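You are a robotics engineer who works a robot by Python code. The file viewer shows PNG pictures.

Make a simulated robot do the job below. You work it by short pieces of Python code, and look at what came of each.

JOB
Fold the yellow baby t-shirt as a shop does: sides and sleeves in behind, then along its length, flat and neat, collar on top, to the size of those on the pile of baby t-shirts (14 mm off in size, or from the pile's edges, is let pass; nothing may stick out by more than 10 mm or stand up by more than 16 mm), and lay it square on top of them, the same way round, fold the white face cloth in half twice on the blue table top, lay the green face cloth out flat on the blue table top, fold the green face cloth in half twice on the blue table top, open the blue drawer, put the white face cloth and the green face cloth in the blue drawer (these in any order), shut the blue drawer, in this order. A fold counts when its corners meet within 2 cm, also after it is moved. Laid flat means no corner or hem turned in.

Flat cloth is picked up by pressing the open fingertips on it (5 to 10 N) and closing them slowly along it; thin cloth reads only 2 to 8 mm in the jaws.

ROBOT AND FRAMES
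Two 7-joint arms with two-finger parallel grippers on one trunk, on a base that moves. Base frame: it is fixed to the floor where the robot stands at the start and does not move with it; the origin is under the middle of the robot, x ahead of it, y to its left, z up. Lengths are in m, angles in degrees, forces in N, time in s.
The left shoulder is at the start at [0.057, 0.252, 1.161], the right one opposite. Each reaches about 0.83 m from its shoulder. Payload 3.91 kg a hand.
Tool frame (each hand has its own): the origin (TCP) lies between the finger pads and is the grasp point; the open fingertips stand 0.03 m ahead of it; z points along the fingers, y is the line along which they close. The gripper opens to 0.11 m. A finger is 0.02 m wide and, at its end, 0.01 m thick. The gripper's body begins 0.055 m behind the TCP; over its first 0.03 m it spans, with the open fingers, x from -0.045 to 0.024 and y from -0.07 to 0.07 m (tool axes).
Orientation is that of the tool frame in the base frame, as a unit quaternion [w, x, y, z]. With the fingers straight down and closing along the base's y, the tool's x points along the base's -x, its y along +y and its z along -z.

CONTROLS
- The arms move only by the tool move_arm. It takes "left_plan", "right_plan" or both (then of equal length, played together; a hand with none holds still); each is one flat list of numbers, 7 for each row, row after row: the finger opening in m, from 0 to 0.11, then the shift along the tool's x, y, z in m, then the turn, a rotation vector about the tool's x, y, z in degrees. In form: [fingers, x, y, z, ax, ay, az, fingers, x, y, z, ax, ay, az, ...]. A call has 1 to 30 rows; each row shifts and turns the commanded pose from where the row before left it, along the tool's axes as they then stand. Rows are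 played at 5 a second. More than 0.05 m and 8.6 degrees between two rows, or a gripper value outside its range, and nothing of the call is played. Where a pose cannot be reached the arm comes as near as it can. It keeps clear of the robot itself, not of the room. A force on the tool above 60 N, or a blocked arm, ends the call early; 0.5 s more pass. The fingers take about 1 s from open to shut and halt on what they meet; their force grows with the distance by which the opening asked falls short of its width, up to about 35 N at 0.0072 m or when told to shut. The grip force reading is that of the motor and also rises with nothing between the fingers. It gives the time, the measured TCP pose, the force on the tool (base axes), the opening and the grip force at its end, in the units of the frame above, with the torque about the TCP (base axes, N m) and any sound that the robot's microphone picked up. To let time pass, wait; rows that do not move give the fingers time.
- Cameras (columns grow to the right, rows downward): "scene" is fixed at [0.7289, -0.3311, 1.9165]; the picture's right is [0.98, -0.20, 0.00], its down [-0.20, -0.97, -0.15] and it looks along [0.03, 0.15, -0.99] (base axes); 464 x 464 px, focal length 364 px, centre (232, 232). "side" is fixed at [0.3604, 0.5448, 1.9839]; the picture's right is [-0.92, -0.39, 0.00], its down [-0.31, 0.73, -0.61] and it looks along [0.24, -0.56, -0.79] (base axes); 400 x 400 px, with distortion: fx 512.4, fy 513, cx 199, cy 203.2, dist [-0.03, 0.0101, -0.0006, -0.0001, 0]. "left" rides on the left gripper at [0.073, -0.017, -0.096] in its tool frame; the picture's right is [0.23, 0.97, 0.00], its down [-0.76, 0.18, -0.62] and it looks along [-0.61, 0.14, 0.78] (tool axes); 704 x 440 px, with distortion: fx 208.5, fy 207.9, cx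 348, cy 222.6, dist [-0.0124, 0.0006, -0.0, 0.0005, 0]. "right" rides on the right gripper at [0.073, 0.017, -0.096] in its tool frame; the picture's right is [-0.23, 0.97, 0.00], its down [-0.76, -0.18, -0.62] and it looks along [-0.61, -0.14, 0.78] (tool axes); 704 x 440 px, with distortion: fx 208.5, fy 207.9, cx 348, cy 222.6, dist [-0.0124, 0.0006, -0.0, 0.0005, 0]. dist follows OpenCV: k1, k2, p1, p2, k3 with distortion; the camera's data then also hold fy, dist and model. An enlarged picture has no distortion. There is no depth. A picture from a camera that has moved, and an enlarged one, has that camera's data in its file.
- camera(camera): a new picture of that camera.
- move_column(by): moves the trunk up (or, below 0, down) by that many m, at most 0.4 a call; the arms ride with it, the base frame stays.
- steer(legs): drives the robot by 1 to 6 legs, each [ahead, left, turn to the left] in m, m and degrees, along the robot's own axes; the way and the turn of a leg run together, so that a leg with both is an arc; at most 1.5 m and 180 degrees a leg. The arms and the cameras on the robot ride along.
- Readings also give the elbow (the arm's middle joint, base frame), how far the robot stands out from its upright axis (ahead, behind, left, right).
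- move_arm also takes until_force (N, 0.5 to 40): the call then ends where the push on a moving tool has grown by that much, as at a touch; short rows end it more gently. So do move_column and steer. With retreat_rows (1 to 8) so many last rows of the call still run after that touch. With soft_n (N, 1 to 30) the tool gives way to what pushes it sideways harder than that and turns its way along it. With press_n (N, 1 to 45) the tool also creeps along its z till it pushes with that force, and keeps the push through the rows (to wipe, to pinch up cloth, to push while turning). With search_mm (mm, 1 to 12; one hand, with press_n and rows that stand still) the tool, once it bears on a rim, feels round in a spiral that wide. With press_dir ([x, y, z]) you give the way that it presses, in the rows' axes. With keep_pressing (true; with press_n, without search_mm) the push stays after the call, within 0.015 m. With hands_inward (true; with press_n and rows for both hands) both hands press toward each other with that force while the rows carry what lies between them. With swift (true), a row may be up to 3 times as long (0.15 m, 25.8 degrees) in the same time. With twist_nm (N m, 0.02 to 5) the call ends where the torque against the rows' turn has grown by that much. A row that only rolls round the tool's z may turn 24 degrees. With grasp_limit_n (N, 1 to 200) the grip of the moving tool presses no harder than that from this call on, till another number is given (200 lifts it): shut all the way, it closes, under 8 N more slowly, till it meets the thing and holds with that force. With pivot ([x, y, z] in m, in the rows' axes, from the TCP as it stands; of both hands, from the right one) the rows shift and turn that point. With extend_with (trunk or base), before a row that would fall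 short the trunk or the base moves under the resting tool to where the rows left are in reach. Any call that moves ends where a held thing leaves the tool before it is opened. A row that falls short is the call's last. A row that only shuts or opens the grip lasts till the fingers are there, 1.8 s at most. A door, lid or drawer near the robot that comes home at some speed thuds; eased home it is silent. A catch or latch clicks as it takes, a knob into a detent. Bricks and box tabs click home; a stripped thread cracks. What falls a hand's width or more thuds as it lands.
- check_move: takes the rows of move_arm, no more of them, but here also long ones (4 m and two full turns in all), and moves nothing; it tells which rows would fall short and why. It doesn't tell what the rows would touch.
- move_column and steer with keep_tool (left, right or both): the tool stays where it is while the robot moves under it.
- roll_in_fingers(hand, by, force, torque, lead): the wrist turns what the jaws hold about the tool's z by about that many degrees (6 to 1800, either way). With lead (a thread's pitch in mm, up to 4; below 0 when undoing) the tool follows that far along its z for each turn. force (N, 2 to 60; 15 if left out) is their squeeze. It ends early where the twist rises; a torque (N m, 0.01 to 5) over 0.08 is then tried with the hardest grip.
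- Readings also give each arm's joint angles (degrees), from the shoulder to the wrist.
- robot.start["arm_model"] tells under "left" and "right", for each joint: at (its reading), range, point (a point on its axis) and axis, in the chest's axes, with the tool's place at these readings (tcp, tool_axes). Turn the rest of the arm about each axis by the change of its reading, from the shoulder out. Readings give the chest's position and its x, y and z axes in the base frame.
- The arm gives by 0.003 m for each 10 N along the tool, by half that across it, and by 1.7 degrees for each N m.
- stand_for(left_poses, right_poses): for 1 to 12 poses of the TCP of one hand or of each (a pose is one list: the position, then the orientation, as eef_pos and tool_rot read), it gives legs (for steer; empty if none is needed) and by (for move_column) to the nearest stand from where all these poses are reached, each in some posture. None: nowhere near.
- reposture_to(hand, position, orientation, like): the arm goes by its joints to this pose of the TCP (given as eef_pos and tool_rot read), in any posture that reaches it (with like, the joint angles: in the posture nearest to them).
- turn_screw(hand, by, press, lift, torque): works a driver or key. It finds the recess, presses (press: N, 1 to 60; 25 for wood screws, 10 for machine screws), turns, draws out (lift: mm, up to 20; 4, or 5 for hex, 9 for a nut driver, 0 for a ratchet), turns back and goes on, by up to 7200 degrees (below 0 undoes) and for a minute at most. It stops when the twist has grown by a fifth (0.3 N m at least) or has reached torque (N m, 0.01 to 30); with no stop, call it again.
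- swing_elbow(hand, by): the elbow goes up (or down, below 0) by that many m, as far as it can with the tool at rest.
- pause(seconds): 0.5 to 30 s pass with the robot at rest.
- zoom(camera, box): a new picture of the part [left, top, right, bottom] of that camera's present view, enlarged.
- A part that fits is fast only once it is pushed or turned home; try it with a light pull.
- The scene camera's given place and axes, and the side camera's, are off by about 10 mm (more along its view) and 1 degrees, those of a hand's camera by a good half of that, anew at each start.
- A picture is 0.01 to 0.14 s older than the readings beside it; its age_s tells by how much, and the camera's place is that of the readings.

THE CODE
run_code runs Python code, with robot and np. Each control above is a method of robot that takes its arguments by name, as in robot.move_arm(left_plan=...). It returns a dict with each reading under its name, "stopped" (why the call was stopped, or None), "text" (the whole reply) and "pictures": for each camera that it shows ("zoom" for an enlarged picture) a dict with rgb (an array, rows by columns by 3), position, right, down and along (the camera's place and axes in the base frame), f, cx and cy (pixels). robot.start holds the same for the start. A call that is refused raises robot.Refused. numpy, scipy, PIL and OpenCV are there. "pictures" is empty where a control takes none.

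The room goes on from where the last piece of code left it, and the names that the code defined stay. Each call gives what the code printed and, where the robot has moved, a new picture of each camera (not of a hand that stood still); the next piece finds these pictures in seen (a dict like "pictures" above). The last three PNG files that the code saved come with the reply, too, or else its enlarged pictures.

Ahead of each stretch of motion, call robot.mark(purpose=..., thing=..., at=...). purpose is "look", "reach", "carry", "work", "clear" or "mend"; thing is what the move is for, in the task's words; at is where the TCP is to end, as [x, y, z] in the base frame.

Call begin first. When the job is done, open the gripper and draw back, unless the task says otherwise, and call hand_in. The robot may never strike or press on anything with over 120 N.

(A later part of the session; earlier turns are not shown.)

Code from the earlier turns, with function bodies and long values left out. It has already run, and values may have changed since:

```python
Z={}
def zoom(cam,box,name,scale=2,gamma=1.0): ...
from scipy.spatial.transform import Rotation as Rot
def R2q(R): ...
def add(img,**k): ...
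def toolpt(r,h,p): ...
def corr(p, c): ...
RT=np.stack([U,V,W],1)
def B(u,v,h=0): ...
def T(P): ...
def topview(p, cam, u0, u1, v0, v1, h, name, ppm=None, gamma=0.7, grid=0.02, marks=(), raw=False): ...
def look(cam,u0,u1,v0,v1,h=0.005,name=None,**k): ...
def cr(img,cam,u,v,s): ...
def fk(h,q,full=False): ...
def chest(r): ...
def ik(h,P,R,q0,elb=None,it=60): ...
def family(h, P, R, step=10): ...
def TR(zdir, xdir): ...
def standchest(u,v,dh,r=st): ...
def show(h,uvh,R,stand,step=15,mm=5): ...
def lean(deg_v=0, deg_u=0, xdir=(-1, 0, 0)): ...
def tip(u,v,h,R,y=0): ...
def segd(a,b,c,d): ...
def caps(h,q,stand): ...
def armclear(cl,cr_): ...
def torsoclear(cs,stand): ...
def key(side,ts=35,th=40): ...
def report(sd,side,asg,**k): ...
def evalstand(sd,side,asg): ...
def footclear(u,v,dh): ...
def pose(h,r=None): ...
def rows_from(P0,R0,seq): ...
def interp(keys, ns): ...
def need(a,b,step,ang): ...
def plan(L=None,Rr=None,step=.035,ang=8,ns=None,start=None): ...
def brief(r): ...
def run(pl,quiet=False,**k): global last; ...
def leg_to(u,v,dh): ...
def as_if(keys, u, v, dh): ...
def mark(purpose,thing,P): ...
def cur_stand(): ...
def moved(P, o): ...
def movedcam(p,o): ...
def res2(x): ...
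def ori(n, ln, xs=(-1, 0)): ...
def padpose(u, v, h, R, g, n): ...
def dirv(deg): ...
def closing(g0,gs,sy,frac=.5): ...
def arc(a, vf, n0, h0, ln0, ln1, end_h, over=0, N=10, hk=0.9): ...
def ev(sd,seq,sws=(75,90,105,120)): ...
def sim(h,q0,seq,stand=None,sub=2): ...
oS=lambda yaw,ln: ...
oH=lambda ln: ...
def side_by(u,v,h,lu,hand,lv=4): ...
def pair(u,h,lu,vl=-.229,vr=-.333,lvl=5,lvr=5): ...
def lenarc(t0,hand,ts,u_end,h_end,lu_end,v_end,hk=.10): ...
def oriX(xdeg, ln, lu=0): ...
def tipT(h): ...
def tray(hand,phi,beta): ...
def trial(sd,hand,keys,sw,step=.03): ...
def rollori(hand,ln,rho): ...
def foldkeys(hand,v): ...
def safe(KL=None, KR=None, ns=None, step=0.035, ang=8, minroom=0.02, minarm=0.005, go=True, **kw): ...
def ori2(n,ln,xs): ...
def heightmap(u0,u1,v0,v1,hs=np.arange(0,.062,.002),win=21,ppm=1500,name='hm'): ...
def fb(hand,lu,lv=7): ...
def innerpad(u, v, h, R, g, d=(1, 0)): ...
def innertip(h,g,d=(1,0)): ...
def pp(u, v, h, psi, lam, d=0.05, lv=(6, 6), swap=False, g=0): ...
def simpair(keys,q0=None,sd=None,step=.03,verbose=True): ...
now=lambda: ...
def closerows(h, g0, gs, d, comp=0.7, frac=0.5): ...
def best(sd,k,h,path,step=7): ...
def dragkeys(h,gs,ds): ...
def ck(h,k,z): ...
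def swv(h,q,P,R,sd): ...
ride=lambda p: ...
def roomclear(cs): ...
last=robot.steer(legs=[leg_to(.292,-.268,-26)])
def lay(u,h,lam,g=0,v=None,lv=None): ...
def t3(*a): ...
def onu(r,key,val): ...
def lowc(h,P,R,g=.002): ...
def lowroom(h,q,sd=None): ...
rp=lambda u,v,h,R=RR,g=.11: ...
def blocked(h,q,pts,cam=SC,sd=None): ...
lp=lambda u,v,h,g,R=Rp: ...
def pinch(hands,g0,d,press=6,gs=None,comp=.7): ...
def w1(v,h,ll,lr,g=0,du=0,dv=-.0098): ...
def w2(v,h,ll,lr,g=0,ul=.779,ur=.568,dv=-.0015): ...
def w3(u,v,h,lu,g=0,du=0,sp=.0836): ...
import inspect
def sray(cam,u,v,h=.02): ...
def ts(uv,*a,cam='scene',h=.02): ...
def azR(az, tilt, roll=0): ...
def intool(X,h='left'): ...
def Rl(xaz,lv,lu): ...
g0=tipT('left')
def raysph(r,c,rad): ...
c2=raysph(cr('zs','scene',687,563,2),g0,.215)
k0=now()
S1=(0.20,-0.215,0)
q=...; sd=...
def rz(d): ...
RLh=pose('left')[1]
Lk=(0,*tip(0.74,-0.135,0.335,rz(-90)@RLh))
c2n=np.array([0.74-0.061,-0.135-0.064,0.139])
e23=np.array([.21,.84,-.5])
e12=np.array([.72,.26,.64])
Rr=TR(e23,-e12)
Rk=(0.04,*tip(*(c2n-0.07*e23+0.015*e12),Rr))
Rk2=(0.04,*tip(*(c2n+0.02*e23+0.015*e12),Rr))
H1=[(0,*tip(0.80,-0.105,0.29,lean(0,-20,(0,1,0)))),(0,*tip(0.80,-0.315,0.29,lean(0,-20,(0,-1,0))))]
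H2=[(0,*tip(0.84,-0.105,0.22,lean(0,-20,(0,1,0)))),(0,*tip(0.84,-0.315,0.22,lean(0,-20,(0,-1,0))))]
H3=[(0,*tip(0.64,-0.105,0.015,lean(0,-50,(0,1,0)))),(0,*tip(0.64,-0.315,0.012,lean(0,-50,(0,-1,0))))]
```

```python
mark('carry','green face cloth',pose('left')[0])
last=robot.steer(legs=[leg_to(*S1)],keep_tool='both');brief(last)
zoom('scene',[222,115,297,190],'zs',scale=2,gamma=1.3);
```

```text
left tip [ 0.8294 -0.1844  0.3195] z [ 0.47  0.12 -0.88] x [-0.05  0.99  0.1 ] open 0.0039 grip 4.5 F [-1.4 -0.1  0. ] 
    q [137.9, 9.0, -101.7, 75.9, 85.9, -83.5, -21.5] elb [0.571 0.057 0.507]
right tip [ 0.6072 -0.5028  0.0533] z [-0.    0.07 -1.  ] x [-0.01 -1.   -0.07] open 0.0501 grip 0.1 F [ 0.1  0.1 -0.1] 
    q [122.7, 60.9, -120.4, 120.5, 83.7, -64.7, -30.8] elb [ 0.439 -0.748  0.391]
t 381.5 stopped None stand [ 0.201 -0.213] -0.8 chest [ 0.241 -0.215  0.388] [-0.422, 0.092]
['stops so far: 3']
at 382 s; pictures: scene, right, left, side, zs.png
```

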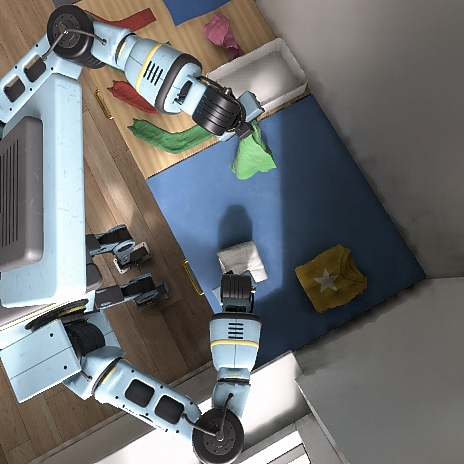

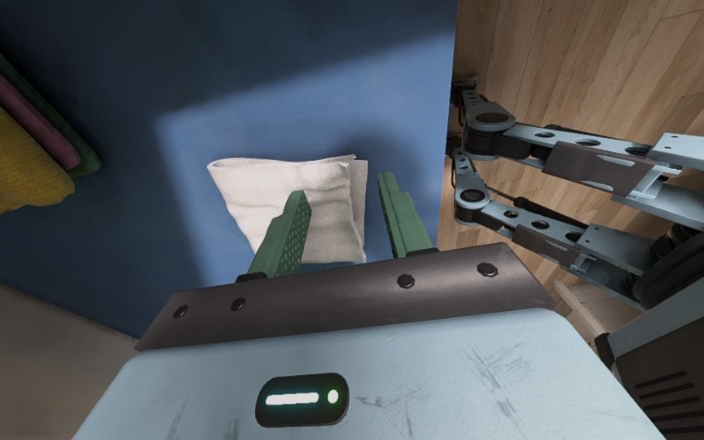

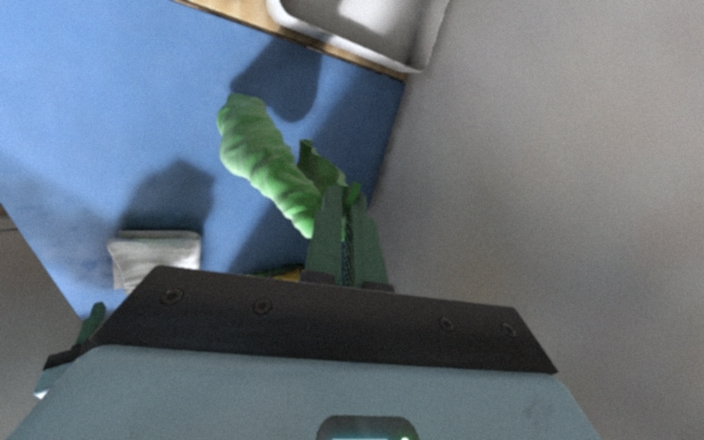

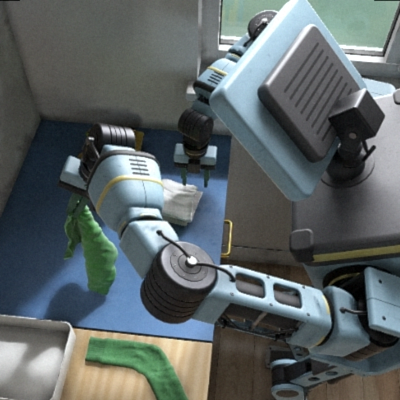

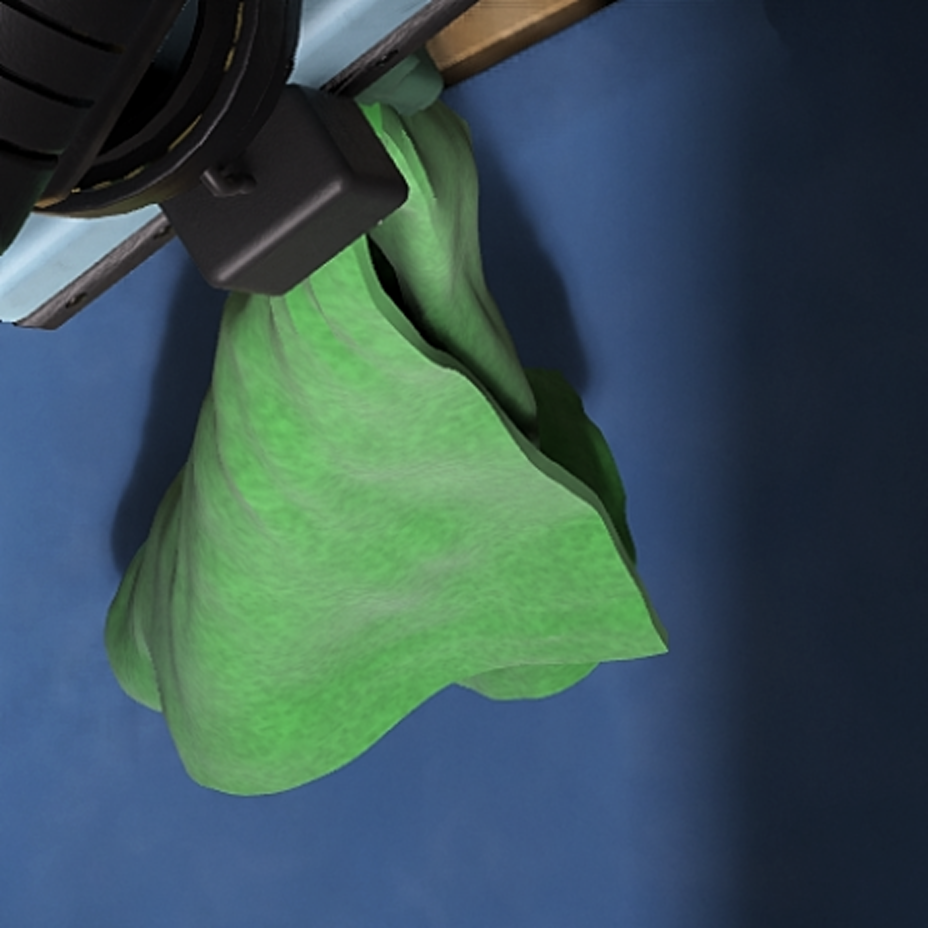

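```python
g0=tipT('left');c2=raysph(cr('zs','scene',667,652,2),g0,.215);print(c2,c2-g0)
RLh=pose('left')[1];A=-75
Lp_=np.array([0.75,-0.135,0.335]);c2n=Lp_+rz(A)@(c2-g0);print(c2n)
Lk=(0,*tip(*Lp_,rz(A)@RLh))
Rr=TR((.3,.8,-.55),(-.75,-.15,-.62))
zr=RT.T@Rr[:,2]
Rk=(0.045,*tip(*(c2n-0.10*zr+0.015*e12),Rr));print(c2n-0.10*zr+0.015*e12)
k0=now()
mid=[(0,*tip(0.79,-0.155,0.332,rz(A/2)@RLh)),(0.048,*tip(0.625,-0.44,0.13,Rot.from_matrix([k0[1][2],Rr]).mean().as_matrix()))]
simpair([k0,mid,(Lk,Rk)])
mark('reach','green face cloth: its second corner',Rk[1])
r=safe([mid[0],Lk],[mid[1],Rk],ns=[7,7])
```

```text
[ 0.8775 -0.2574  0.1231] [ 0.0481 -0.073  -0.1964]
[ 0.6919 -0.2004  0.1386]
[ 0.6732 -0.2752  0.2023]
1 n 5 err 0.000 0.000 arm 0.305 room 0.033 torso 0.070 [137  27 -96  95  90 -73 -56] [ 123   68 -112  120  108  -52  -20]
2 n 6 err 0.000 0.000 arm 0.188 room 0.034 torso 0.113 [ 132   37  -88   98  105  -72 -101] [ 126   51 -115  123   85  -15   43]
hand room 0.099 rows 14 room 0.033 arm 0.188 every row is in reach OK
left tip [ 0.7501 -0.1346  0.3354] z [ 0.23 -0.43 -0.87] x [0.94 0.31 0.1 ] open 0.0039 grip 4.5 F [-0.9 -0.7 -0.5] 
    q [131.1, 37.4, -86.6, 97.7, 104.2, -72.2, -100.4] elb [0.535 0.212 0.46 ]
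right tip [ 0.6737 -0.2746  0.2031] z [ 0.3   0.79 -0.54] x [-0.76 -0.15 -0.63] open 0.0442 grip 0.0 F [ 0.1 -0.1 -0.1] 
    q [126.4, 51.6, -114.7, 123.7, 84.7, -15.9, 44.3] elb [ 0.48  -0.713  0.412]
t 385.5 stopped None stand [ 0.201 -0.213] -0.8 chest [ 0.242 -0.215  0.386] [-0.422, 0.092]
["left joints allow a turn about the tool's z of: [70.0, -300.0]", "right joints allow a turn about the tool's z of: [130.0, -360.0]", 'stops so far: 3']
at 386 s; pictures: scene, right, left, side
```

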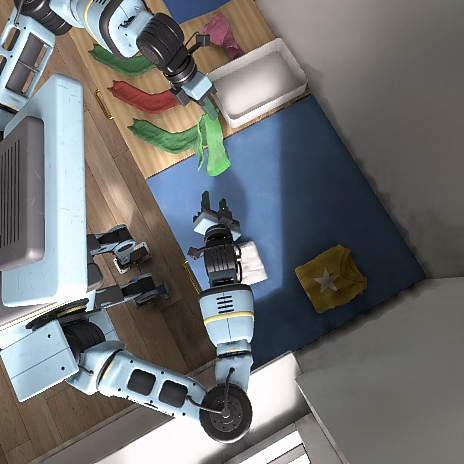

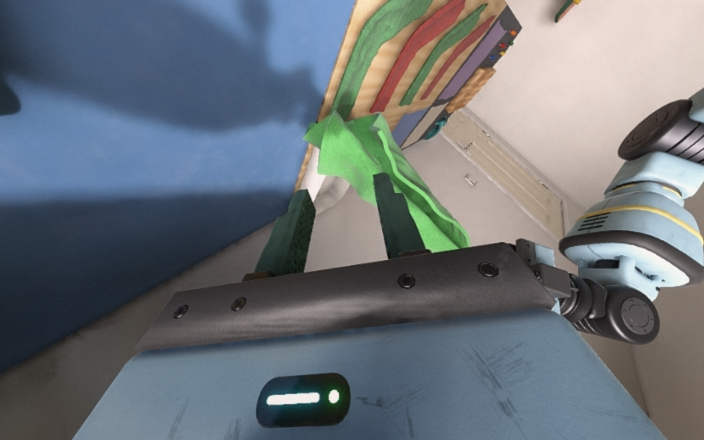

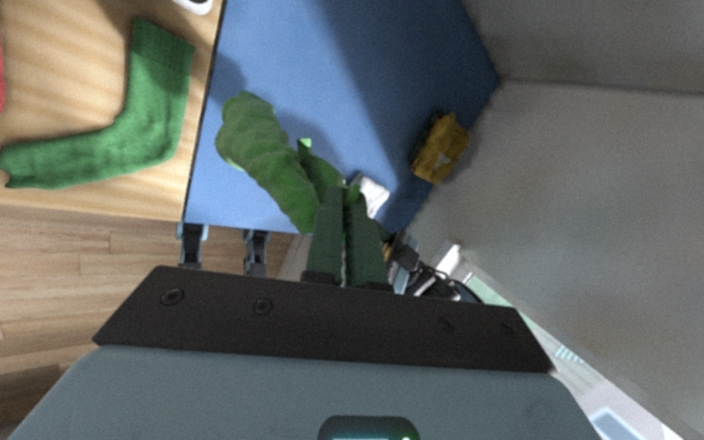

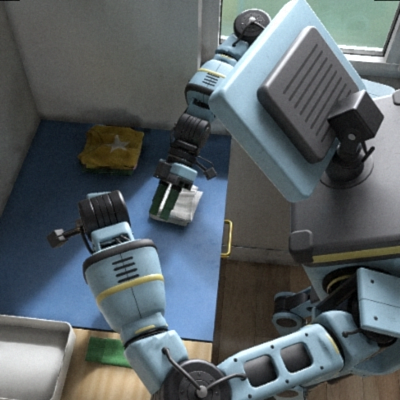

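```python
import time
time.sleep(1.5)
zoom('scene',[175,105,255,185],'zs',scale=2,gamma=1.3);
zoom('right',[290,100,480,255],'zr',scale=1.5,gamma=1.2);
```

```text
at 388 s; pictures: zs.png, zr.png
```

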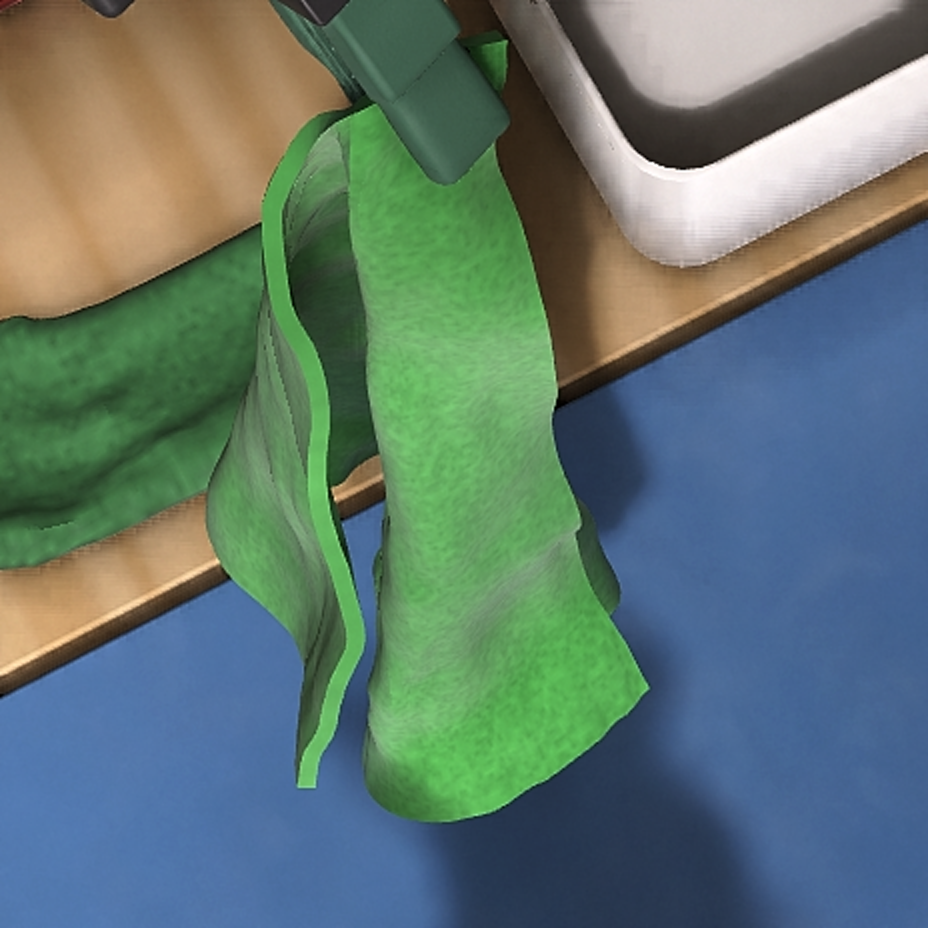

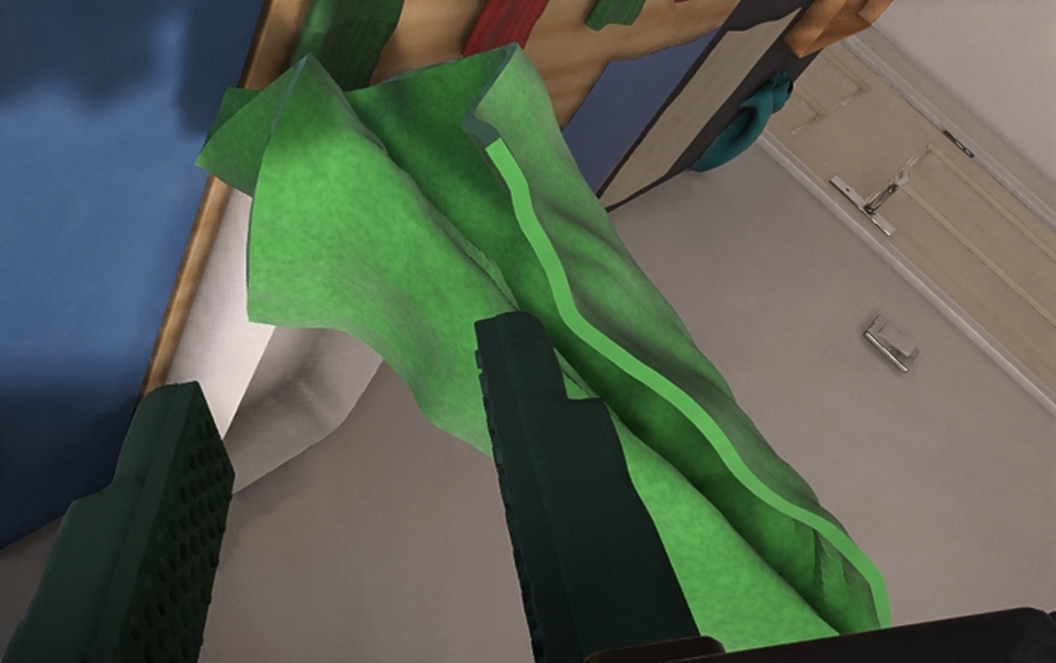

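```python
def match(Lp,img,cam,s,Sp,img2,cam2,s2,h='right'):
    Sp=np.array(Sp,float);tt=np.linspace(0,len(Sp)-1,150);Sd=np.stack([np.interp(tt,range(len(Sp)),Sp[:,k]) for k in(0,1)],1);out=[]
    for p in Lp:
        res=[t3((img,cam,*p,s),(img2,cam2,*x,s2)) for x in Sd];e=np.array([r[1][0] for r in res]);i=e.argmin()
        print(p,Sd[i].round(),res[i][0],e[i],intool(res[i][0],h));out.append(res[i][0])
    return np.array(out)
X,e=t3(('zs','scene',307,786,2),('zr','right',492,143,1.5));print(X,e,intool(X,'right'));c2=X
E=match([(515,180),(524,215),(553,270),(570,315),(620,358),(700,415)],'zr','right',1.5,[(307,786),(310,757),(325,730),(336,690),(356,645),(345,595),(322,520),(317,470),(320,400),(305,345),(282,300),(273,220)],'zs','scene',2)
E2=match([(468,122),(490,88),(515,47)],'zr','right',1.5,[(300,780),(299,740),(305,665),(285,625),(235,585),(208,520)],'zs','scene',2)
X,e=t3(('zs','scene',648,688,2),('zr','right',249,320,1.5));print('c4',X,e,intool(X,'right'))
E3=match([(308,56),(275,130)],'zr','right',1.5,[(372,700),(366,770),(385,810),(440,822),(500,808),(580,755)],'zs','scene',2)
```

```text
[ 0.6748 -0.1821  0.1659] [0.0001 0.0001] [0.009  0.0344 0.1231]
(515, 180) [326. 533.] [ 0.7097 -0.1236  0.1573] 0.0 [-0.0207  0.0446  0.1842]
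(524, 215) [331. 710.] [ 0.6876 -0.1728  0.1798] 0.0 [-0.0109  0.0402  0.1267]
(553, 270) [347. 666.] [ 0.6947 -0.1699  0.1938] 0.0 [-0.0256  0.0456  0.1236]
(570, 315) [356. 646.] [ 0.6984 -0.1714  0.2052] 0.001 [-0.0355  0.0488  0.1173]
(620, 358) [351. 656.] [ 0.6937 -0.1789  0.2227] 0.0 [-0.0419  0.0567  0.1005]
(700, 415) [319. 740.] [ 0.6761 -0.2012  0.245 ] 0.0 [-0.0394  0.0657  0.0657]
(468, 122) [300. 780.] [ 0.6759 -0.1776  0.1566] 0.0014 [0.0134 0.0314 0.132 ]
(490, 88) [279. 620.] [ 0.6907 -0.1307  0.1378] 0.0001 [0.0071 0.0406 0.1835]
(515, 47) [229. 570.] [ 0.6864 -0.1099  0.1299] 0.0 [0.0123 0.0512 0.2028]
c4 [ 0.7663 -0.19    0.1308] [0.0023 0.0023] [-0.0369 -0.0427  0.1633]
(308, 56) [389. 811.] [ 0.6949 -0.1781  0.1076] 0.0 [ 0.0302 -0.0069  0.1639]
(275, 130) [461. 817.] [ 0.7097 -0.1905  0.1144] 0.0001 [ 0.0165 -0.0192  0.1549]
at 388 s; pictures: none, as the robot has not moved
```

```python
P0,R0=pose('right')
Rn=R0@rz(-16)
print((R0.T@Rn)[:,0])
tipt=np.array([-0.003,0.037,0.146])
Pa=P0+R0@(tipt-[0,0,0.03+0.05]);Pb=P0+R0@(tipt-[0,0,0.03])
mark('reach','green face cloth: its second corner',Pb)
r=safe(None,[(0.036,Pa,Rn),(0.034,Pb,Rn),(0.0,Pb,Rn)],ns=[4,3,2])
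zoom('right',[290,130,450,260],'zr',scale=1.3,gamma=1.0);
zoom('scene',[175,105,265,205],'zs',scale=1.5,gamma=1.2);
```

```text
[ 0.9613 -0.2756  0.    ]
hand room 0.163 rows 9 room 0.092 arm 0.135 every row is in reach OK
left tip [ 0.7502 -0.1349  0.3354] z [ 0.23 -0.43 -0.87] x [0.94 0.31 0.1 ] open 0.0039 grip 5.2 F [-0.9 -0.5 -0.6] 
    q [130.9, 37.4, -86.7, 97.7, 104.1, -72.1, -100.4] elb [0.535 0.212 0.46 ]
right tip [ 0.6886 -0.1616  0.1628] z [ 0.3   0.79 -0.54] x [-0.57 -0.31 -0.76] open 0.0 grip 24.7 F [0.2 0.  0.1] 
    q [112.1, 32.4, -104.8, 113.7, 52.1, -22.2, 59.7] elb [ 0.551 -0.624  0.359]
t 391.0 stopped None stand [ 0.201 -0.213] -0.8 chest [ 0.242 -0.215  0.388] [-0.422, 0.092]
["right joints allow a turn about the tool's z of: [180.0, -360.0]", 'stops so far: 3']
at 392 s; pictures: scene, right, side, zr.png, zs.png
```

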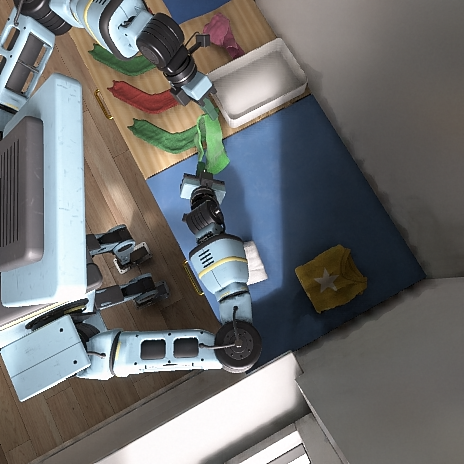

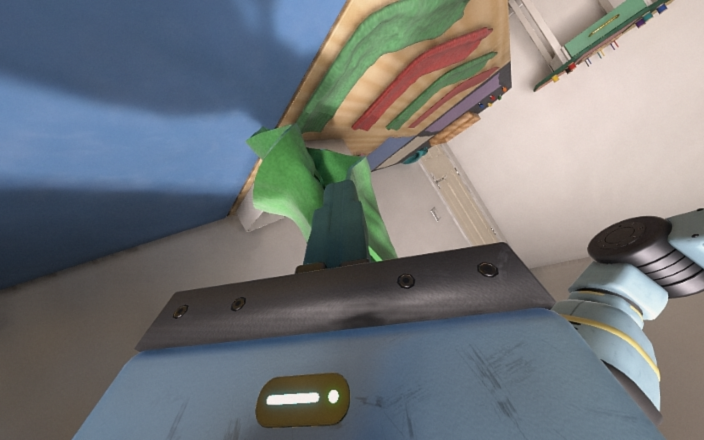

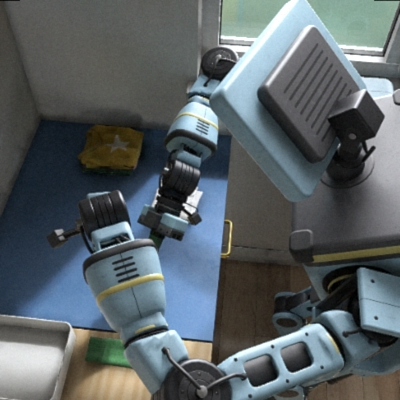

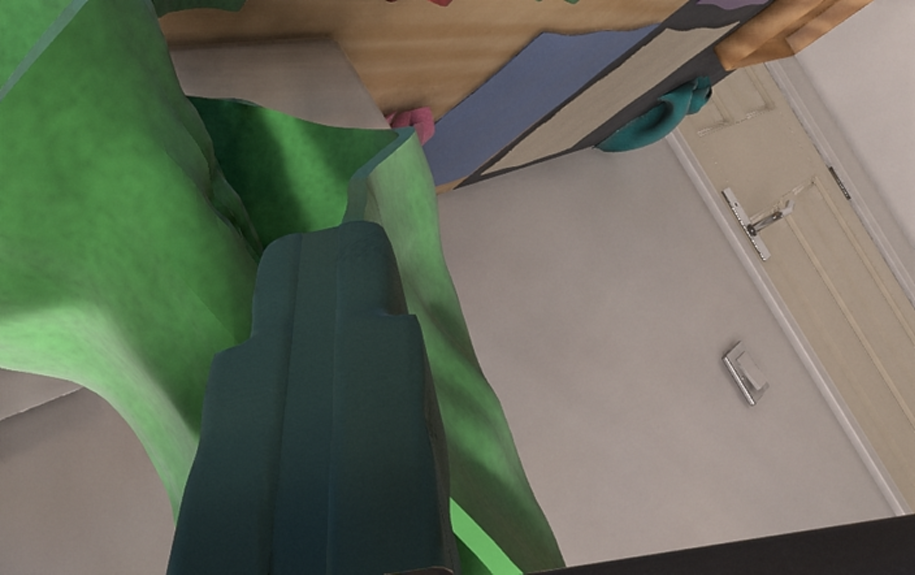

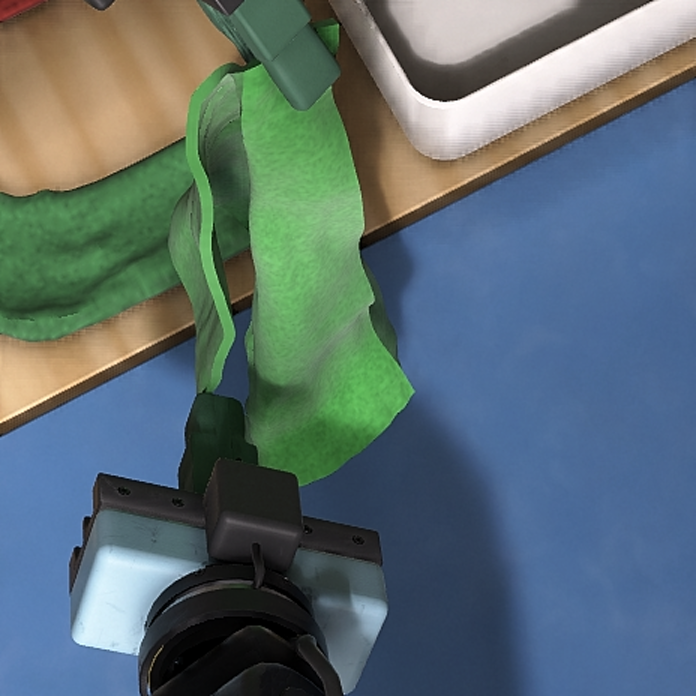

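```python
zoom('scene',[188,145,218,175],'zs2',scale=1.5,gamma=.7);
zoom('right',[300,150,420,270],'zr2',scale=1.5,gamma=.7);
E=match([(455,510),(480,540),(510,572)],'zr','right',1.3,[(205,392),(217,375),(222,350),(233,335),(226,300),(212,260),(205,210),(207,185),(193,150)],'zs','scene',1.5)
print(T(np.array(Z['zr']['position'])),pose('right')[0]-Pb)
```

```text
(455, 510) [233. 335.] [ 0.703  -0.1493  0.2048] 0.0009 [-0.044   0.0106  0.0213]
(480, 540) [232. 337.] [ 0.7009 -0.1515  0.211 ] 0.0 [-0.0469  0.0133  0.0156]
(510, 572) [217. 376.] [ 0.6881 -0.1642  0.2145] 0.0 [-0.0384  0.0175 -0.0001]
[ 0.5969 -0.2725  0.1813] [-0.0004 -0.001   0.0002]
at 393 s; pictures: zs2.png, zr2.png
```

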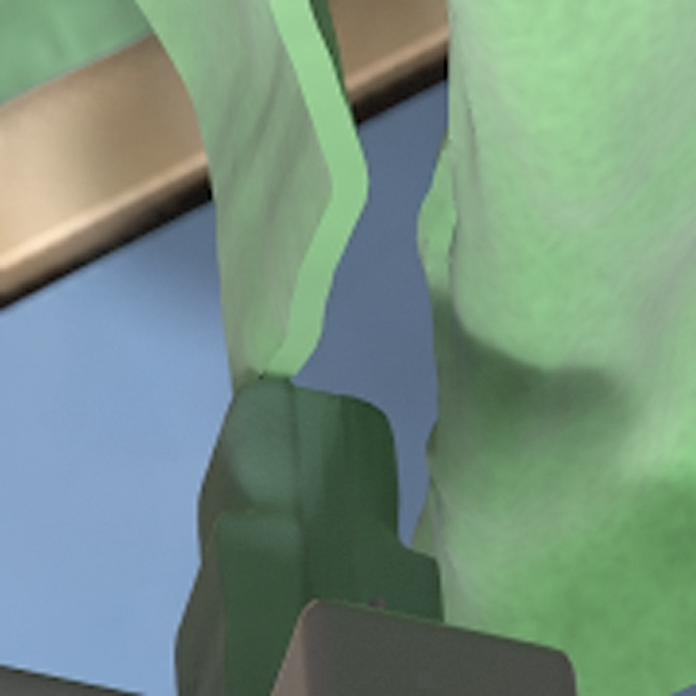

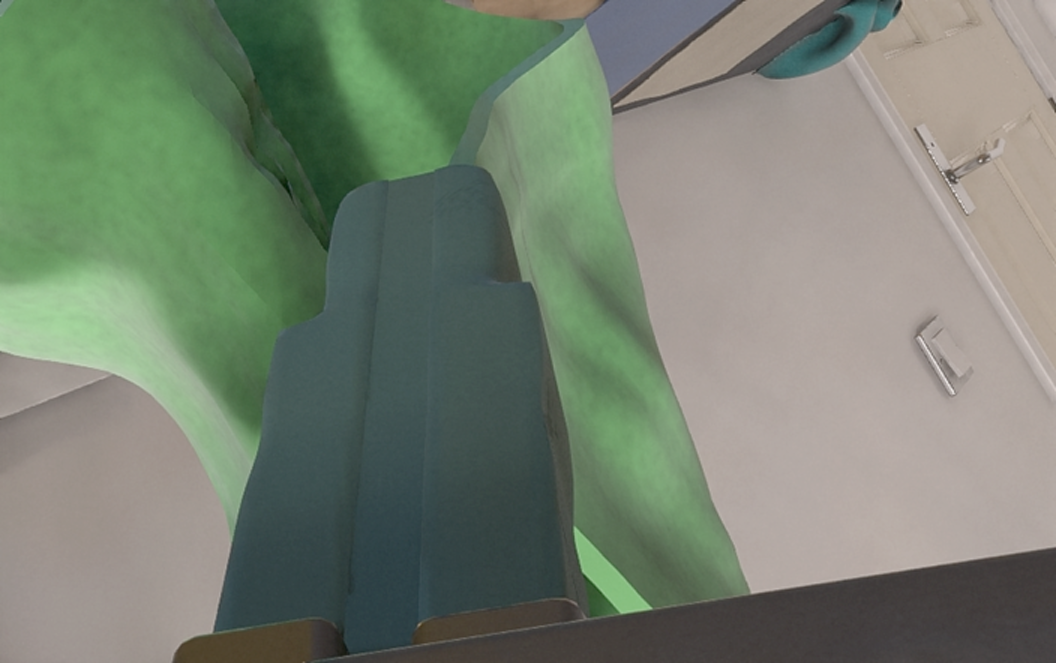

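```python
P0,R0=pose('right')
Pa=P0-R0[:,2]*0.036
mark('mend','green face cloth: its second corner',Pa)
r=safe(None,[(0.0,P0-R0[:,2]*0.024,R0),(0.05,Pa,R0)],ns=[2,3])
time.sleep(1.5)
zoom('scene',[180,140,230,190],'zs',scale=1.5,gamma=.8);
zoom('right',[290,130,430,250],'zr',scale=1.5,gamma=.8);
```

```text
hand room 0.170 rows 5 room 0.097 arm 0.141 every row is in reach OK
left tip [ 0.7502 -0.1348  0.3353] z [ 0.23 -0.43 -0.87] x [0.94 0.31 0.1 ] open 0.0039 grip 5.3 F [-1.1 -0.5 -0.6] 
    q [130.9, 37.4, -86.7, 97.7, 104.1, -72.1, -100.4] elb [0.535 0.212 0.46 ]
right tip [ 0.6784 -0.1899  0.182 ] z [ 0.3   0.79 -0.54] x [-0.57 -0.3  -0.76] open 0.0504 grip 0.0 F [ 0.1  0.1 -0.1] 
    q [115.9, 37.9, -106.1, 118.7, 55.9, -21.5, 57.6] elb [ 0.535 -0.652  0.377]
t 394.4 stopped None stand [ 0.201 -0.213] -0.8 chest [ 0.242 -0.215  0.388] [-0.422, 0.092]
["right joints allow a turn about the tool's z of: [180.0, -360.0]", 'stops so far: 3']
at 396 s; pictures: scene, right, side, zs.png, zr.png
```

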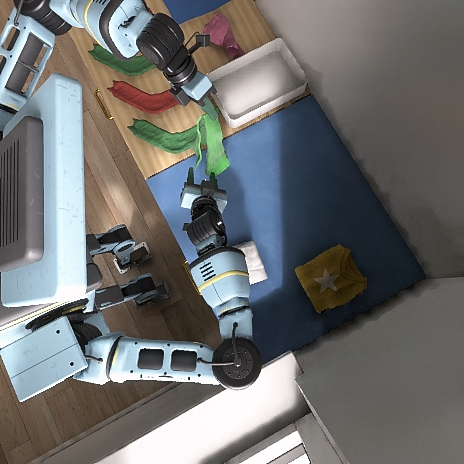

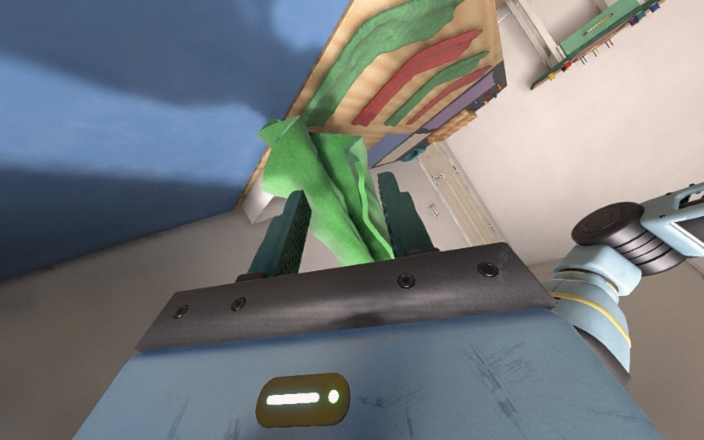

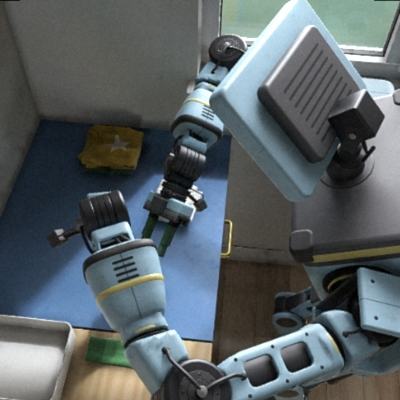

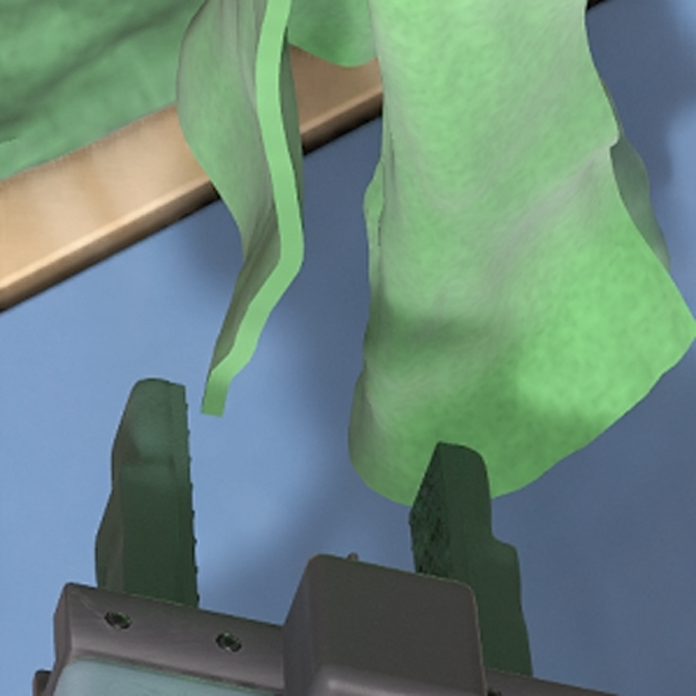

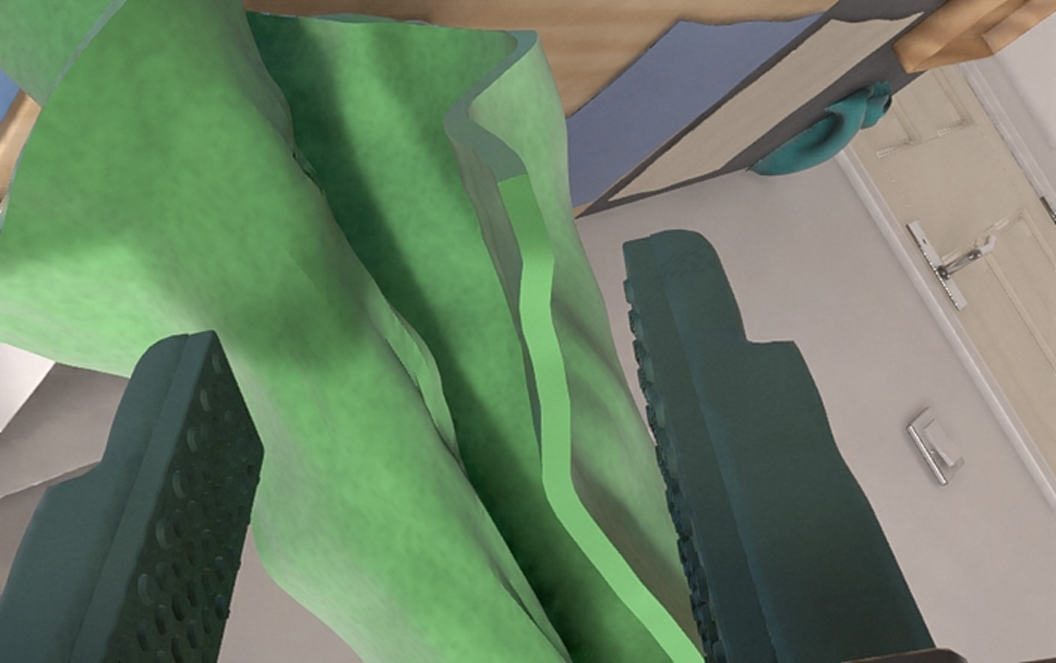

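```python
X,e=t3(('zs','scene',213,413,1.5),('zr','right',513,179,1.5));print(X,e,intool(X,'right'))
E=match([(538,270),(548,370),(557,475),(620,570)],'zr','right',1.5,[(213,413),(218,378),(240,352),(255,315),(290,262),(287,200),(270,110),(272,20)],'zs','scene',1.5)
# the outer pad's upper tip corner, for the offset between the cameras
X,e=t3(('zs','scene',183,385,1.5),('zr','right',624,243,1.5));print('pad',X,e,intool(X,'right'))
old=Z['zr']['rgb'].copy();zoom('right',[290,130,430,250],'zr_b',scale=1.0,gamma=.8);
print(np.abs(old.astype(int)-Z['zr_b']['rgb']).mean())
```

```text
[ 0.6662 -0.1677  0.1658] [0.003 0.003] [0.0127 0.0154 0.0525]
(538, 270) [268. 295.] [ 0.6845 -0.152   0.1738] 0.0 [-0.0087  0.0127  0.0661]
(548, 370) [290. 262.] [ 0.6906 -0.1537  0.1877] 0.0008 [-0.0222  0.0121  0.0591]
(557, 475) [290. 262.] [ 0.6911 -0.1612  0.2029] 0.0033 [-0.0318  0.0132  0.0452]
(620, 570) [290. 262.] [ 0.6883 -0.1665  0.2194] 0.0017 [-0.0412  0.0185  0.0313]
pad [ 0.6613 -0.1639  0.1808] [0.0013 0.0013] [0.0029 0.0265 0.046 ]
2.885351321472645
at 396 s; pictures: zr_b.png
```

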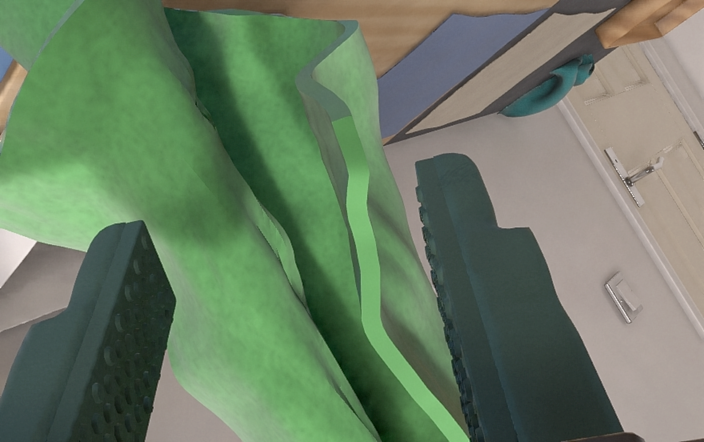

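```python
P0,R0=pose('right')
Pa=P0+R0@np.array([0.001,0.011,0.012]);Pb=P0+R0@np.array([0.001,0.012,0.044])
mark('reach','green face cloth: its second corner',Pb)
r=safe(None,[(0.046,Pa,R0),(0.04,Pb,R0),(0.0,Pb,R0)],ns=[2,3,3])
zoom('right',[290,130,430,250],'zr',scale=1.3,gamma=.8);
```

```text
hand room 0.162 rows 8 room 0.099 arm 0.132 every row is in reach OK
left tip [ 0.7502 -0.1349  0.3354] z [ 0.23 -0.43 -0.87] x [0.94 0.31 0.1 ] open 0.0039 grip 4.6 F [-1.  -0.5 -0.5] 
    q [130.9, 37.4, -86.7, 97.7, 104.1, -72.1, -100.4] elb [0.535 0.212 0.46 ]
right tip [ 0.6819 -0.1486  0.1623] z [ 0.3   0.79 -0.54] x [-0.58 -0.3  -0.76] open 0.0028 grip 35.7 F [-0.1 -0.2  0.1] 
    q [109.8, 31.0, -102.2, 114.0, 50.1, -24.9, 61.2] elb [ 0.554 -0.617  0.348]
t 398.2 stopped None stand [ 0.201 -0.213] -0.8 chest [ 0.242 -0.215  0.388] [-0.422, 0.092]
["right joints allow a turn about the tool's z of: [180.0, -360.0]", 'stops so far: 3']
at 398 s; pictures: scene, right, side, zr.png
```

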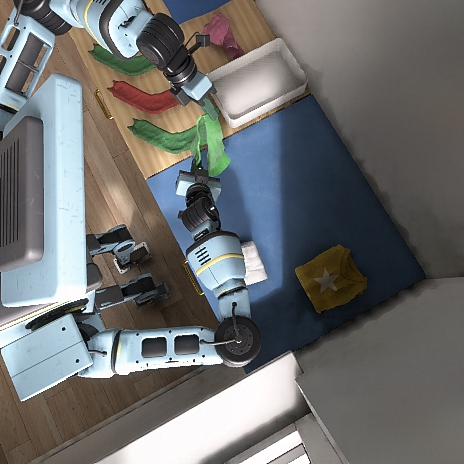

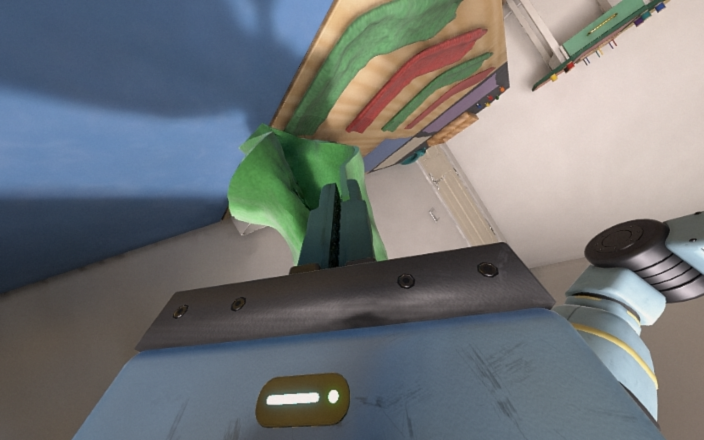

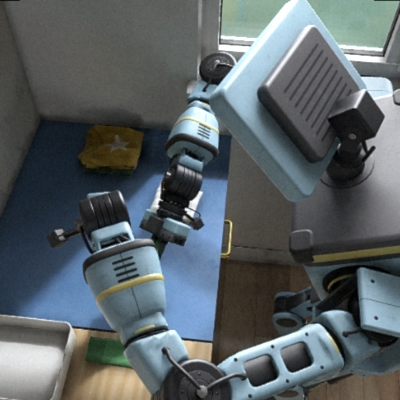

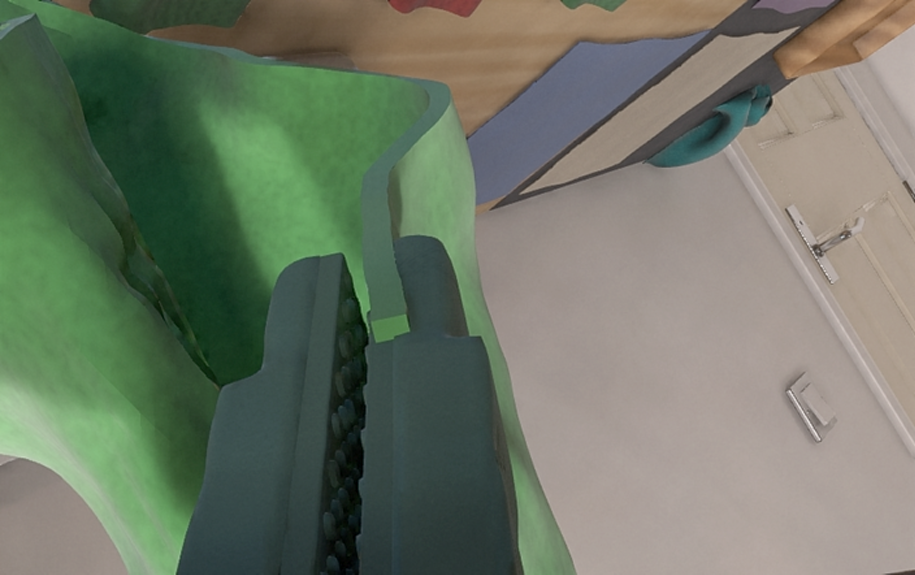

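```python
k0=now()
H1=[(0,*tip(0.84,-0.112,0.285,lean(0,-20,(0,1,0)))),(0,*tip(0.84,-0.318,0.282,lean(0,-20,(0,-1,0))))]
mid=[(0,*tip(0.79,-0.125,0.325,Rot.from_matrix([k0[0][2],H1[0][2]]).mean().as_matrix())),(0,*tip(0.745,-0.255,0.20,Rot.from_matrix([k0[1][2],H1[1][2]]).mean().as_matrix()))]
simpair([k0,mid,H1])
a=interp([k0[0],mid[0],H1[0]],[7,7]);b=interp([k0[1],mid[1],H1[1]],[7,7])
print([round(float(np.linalg.norm(x[1]+x[2][:,2]*.02-y[1]-y[2][:,2]*.02)),3) for x,y in zip(a,b)])
mark('work','green face cloth: spread it',H1[1][1])
r=safe([mid[0],H1[0]],[mid[1],H1[1]],ns=[7,7],grasp_limit_n=200)
time.sleep(1.0)
zoom('scene',[210,110,330,230],'zs',scale=1.5,gamma=1.0);
zoom('side',[20,140,160,300],'zd',scale=1.5,gamma=.8);
```

```text
1 n 5 err 0.000 0.000 arm 0.133 room 0.116 torso 0.109 [135  32 -94  93  95 -74 -63] [ 140   28 -121  102  106  -37   -2]
2 n 5 err 0.000 0.000 arm 0.106 room 0.145 torso 0.076 [ 134   21 -101   78   92  -79  -33] [ 145   15 -121   76  108  -66  -36]
[0.19, 0.19, 0.19, 0.19, 0.19, 0.191, 0.191, 0.19, 0.19, 0.191, 0.192, 0.195, 0.2, 0.206]
hand room 0.173 rows 14 room 0.115 arm 0.106 every row is in reach OK
left tip [ 0.8398 -0.1119  0.2848] z [ 0.34  0.01 -0.94] x [0.   1.   0.01] open 0.0039 grip 4.7 F [-0.8 -0.7 -0.2] 
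    q [133.6, 21.0, -101.1, 77.9, 91.4, -79.4, -32.6] elb [0.568 0.125 0.482]
right tip [ 0.84   -0.317   0.2832] z [ 0.34 -0.   -0.94] x [ 0.   -1.    0.01] open 0.0028 grip 35.0 F [ 0.4 -0.1 -0.1] 
    q [144.0, 15.4, -119.0, 76.4, 106.4, -67.0, -35.6] elb [ 0.548 -0.533  0.531]
t 401.8 stopped None stand [ 0.201 -0.213] -0.8 chest [ 0.242 -0.215  0.389] [-0.422, 0.092]
["left joints allow a turn about the tool's z of: [140.0, -200.0]", "right joints allow a turn about the tool's z of: [220.0, -130.0]", 'stops so far: 3']
at 403 s; pictures: scene, right, left, side, zs.png, zd.png
```

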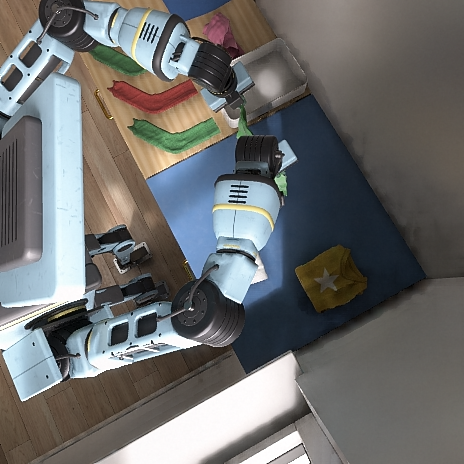

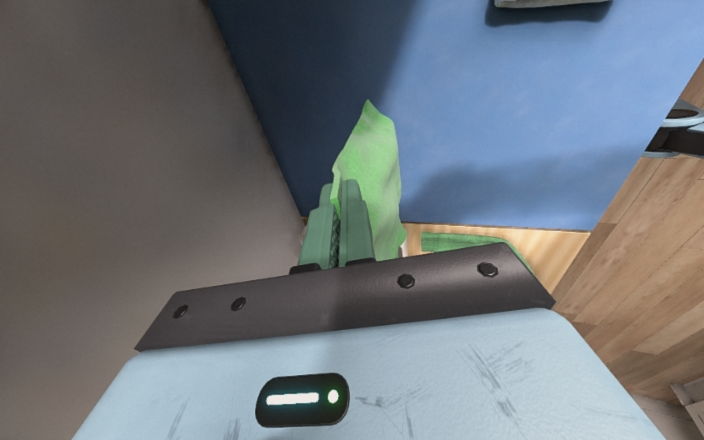

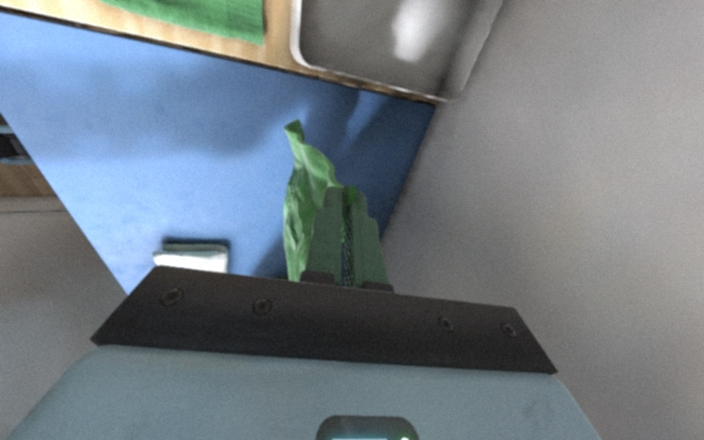

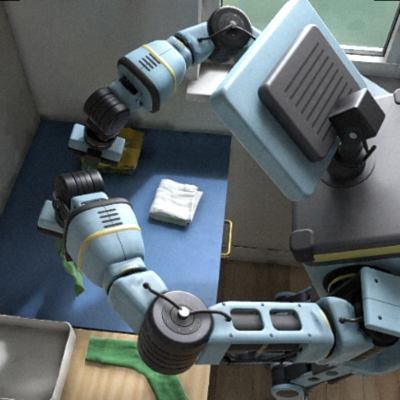

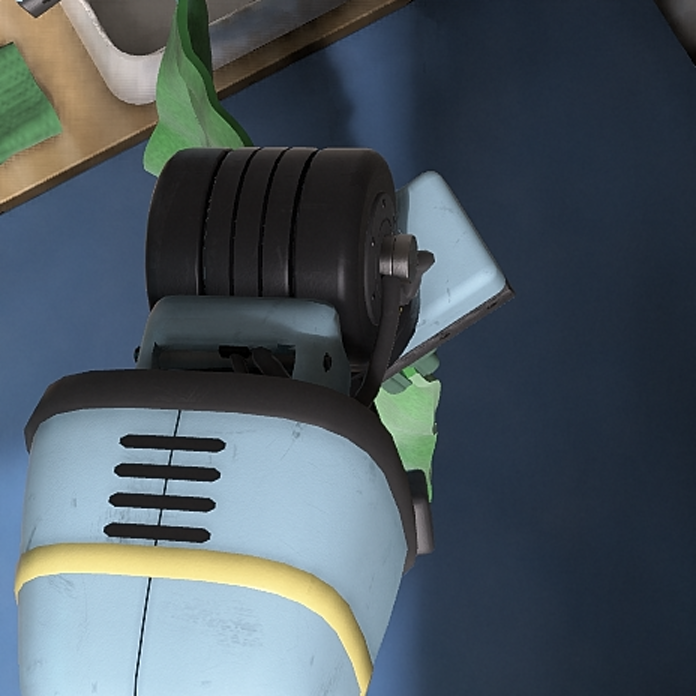

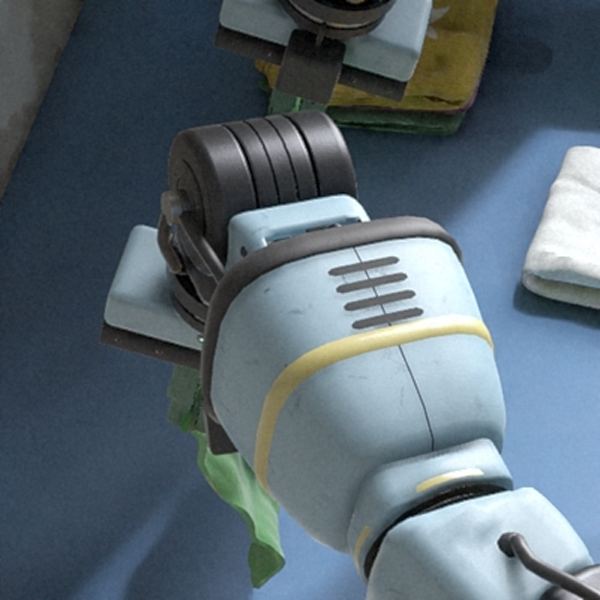

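```python
zoom('left',[250,105,390,285],'zl',scale=1.5,gamma=.8);
zoom('right',[300,90,430,270],'zr',scale=1.5,gamma=.9);
zoom('scene',[222,100,282,160],'zs',scale=1.5,gamma=.8);
print(last['text'][:1500])
```

```text
time: 401.8
left_eef_pos: [0.8265, 0.1324, 1.0938]
left_tool_rot: [0.101, 0.588, 0.79, 0.142]
left_contact_force: [-0.6, -0.9, -0.2]
left_torque: [0.11, -0.08, -0.01]
left_opening: 0.0039
left_grip_force: 4.7
left_joint angles: [133.6, 21.0, -101.1, 77.9, 91.4, -79.4, -32.6]
left_elbow: [0.5079, 0.284, 1.2631]
right_eef_pos: [0.8859, -0.0636, 1.0922]
right_tool_rot: [-0.139, 0.792, -0.585, 0.106]
right_contact_force: [0.4, 0.0, -0.1]
right_torque: [0.01, 0.09, -0.07]
right_opening: 0.0028
right_grip_force: 35.0
right_joint angles: [144.0, 15.4, -119.0, 76.4, 106.4, -67.0, -35.6]
right_elbow: [0.6789, -0.3519, 1.3121]
left joints allow a turn about the tool's z of: [140.0, -200.0]
right joints allow a turn about the tool's z of: [220.0, -130.0]
trunk travel left (down, up): [-0.422, 0.092]
robot x, y, heading: [0.2539, -0.1457, 16.0]
stands out: [0.66, 0.28, 0.42, 0.39]
chest position: [0.2934, -0.1357, 1.1701]
chest axes: [[0.8755, 0.2531, -0.4117], [-0.2778, 0.9606, -0.0002], [0.3954, 0.1145, 0.9113]]
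stops so far: 3
at 406 s; pictures: zl.png, zr.png, zs.png
```

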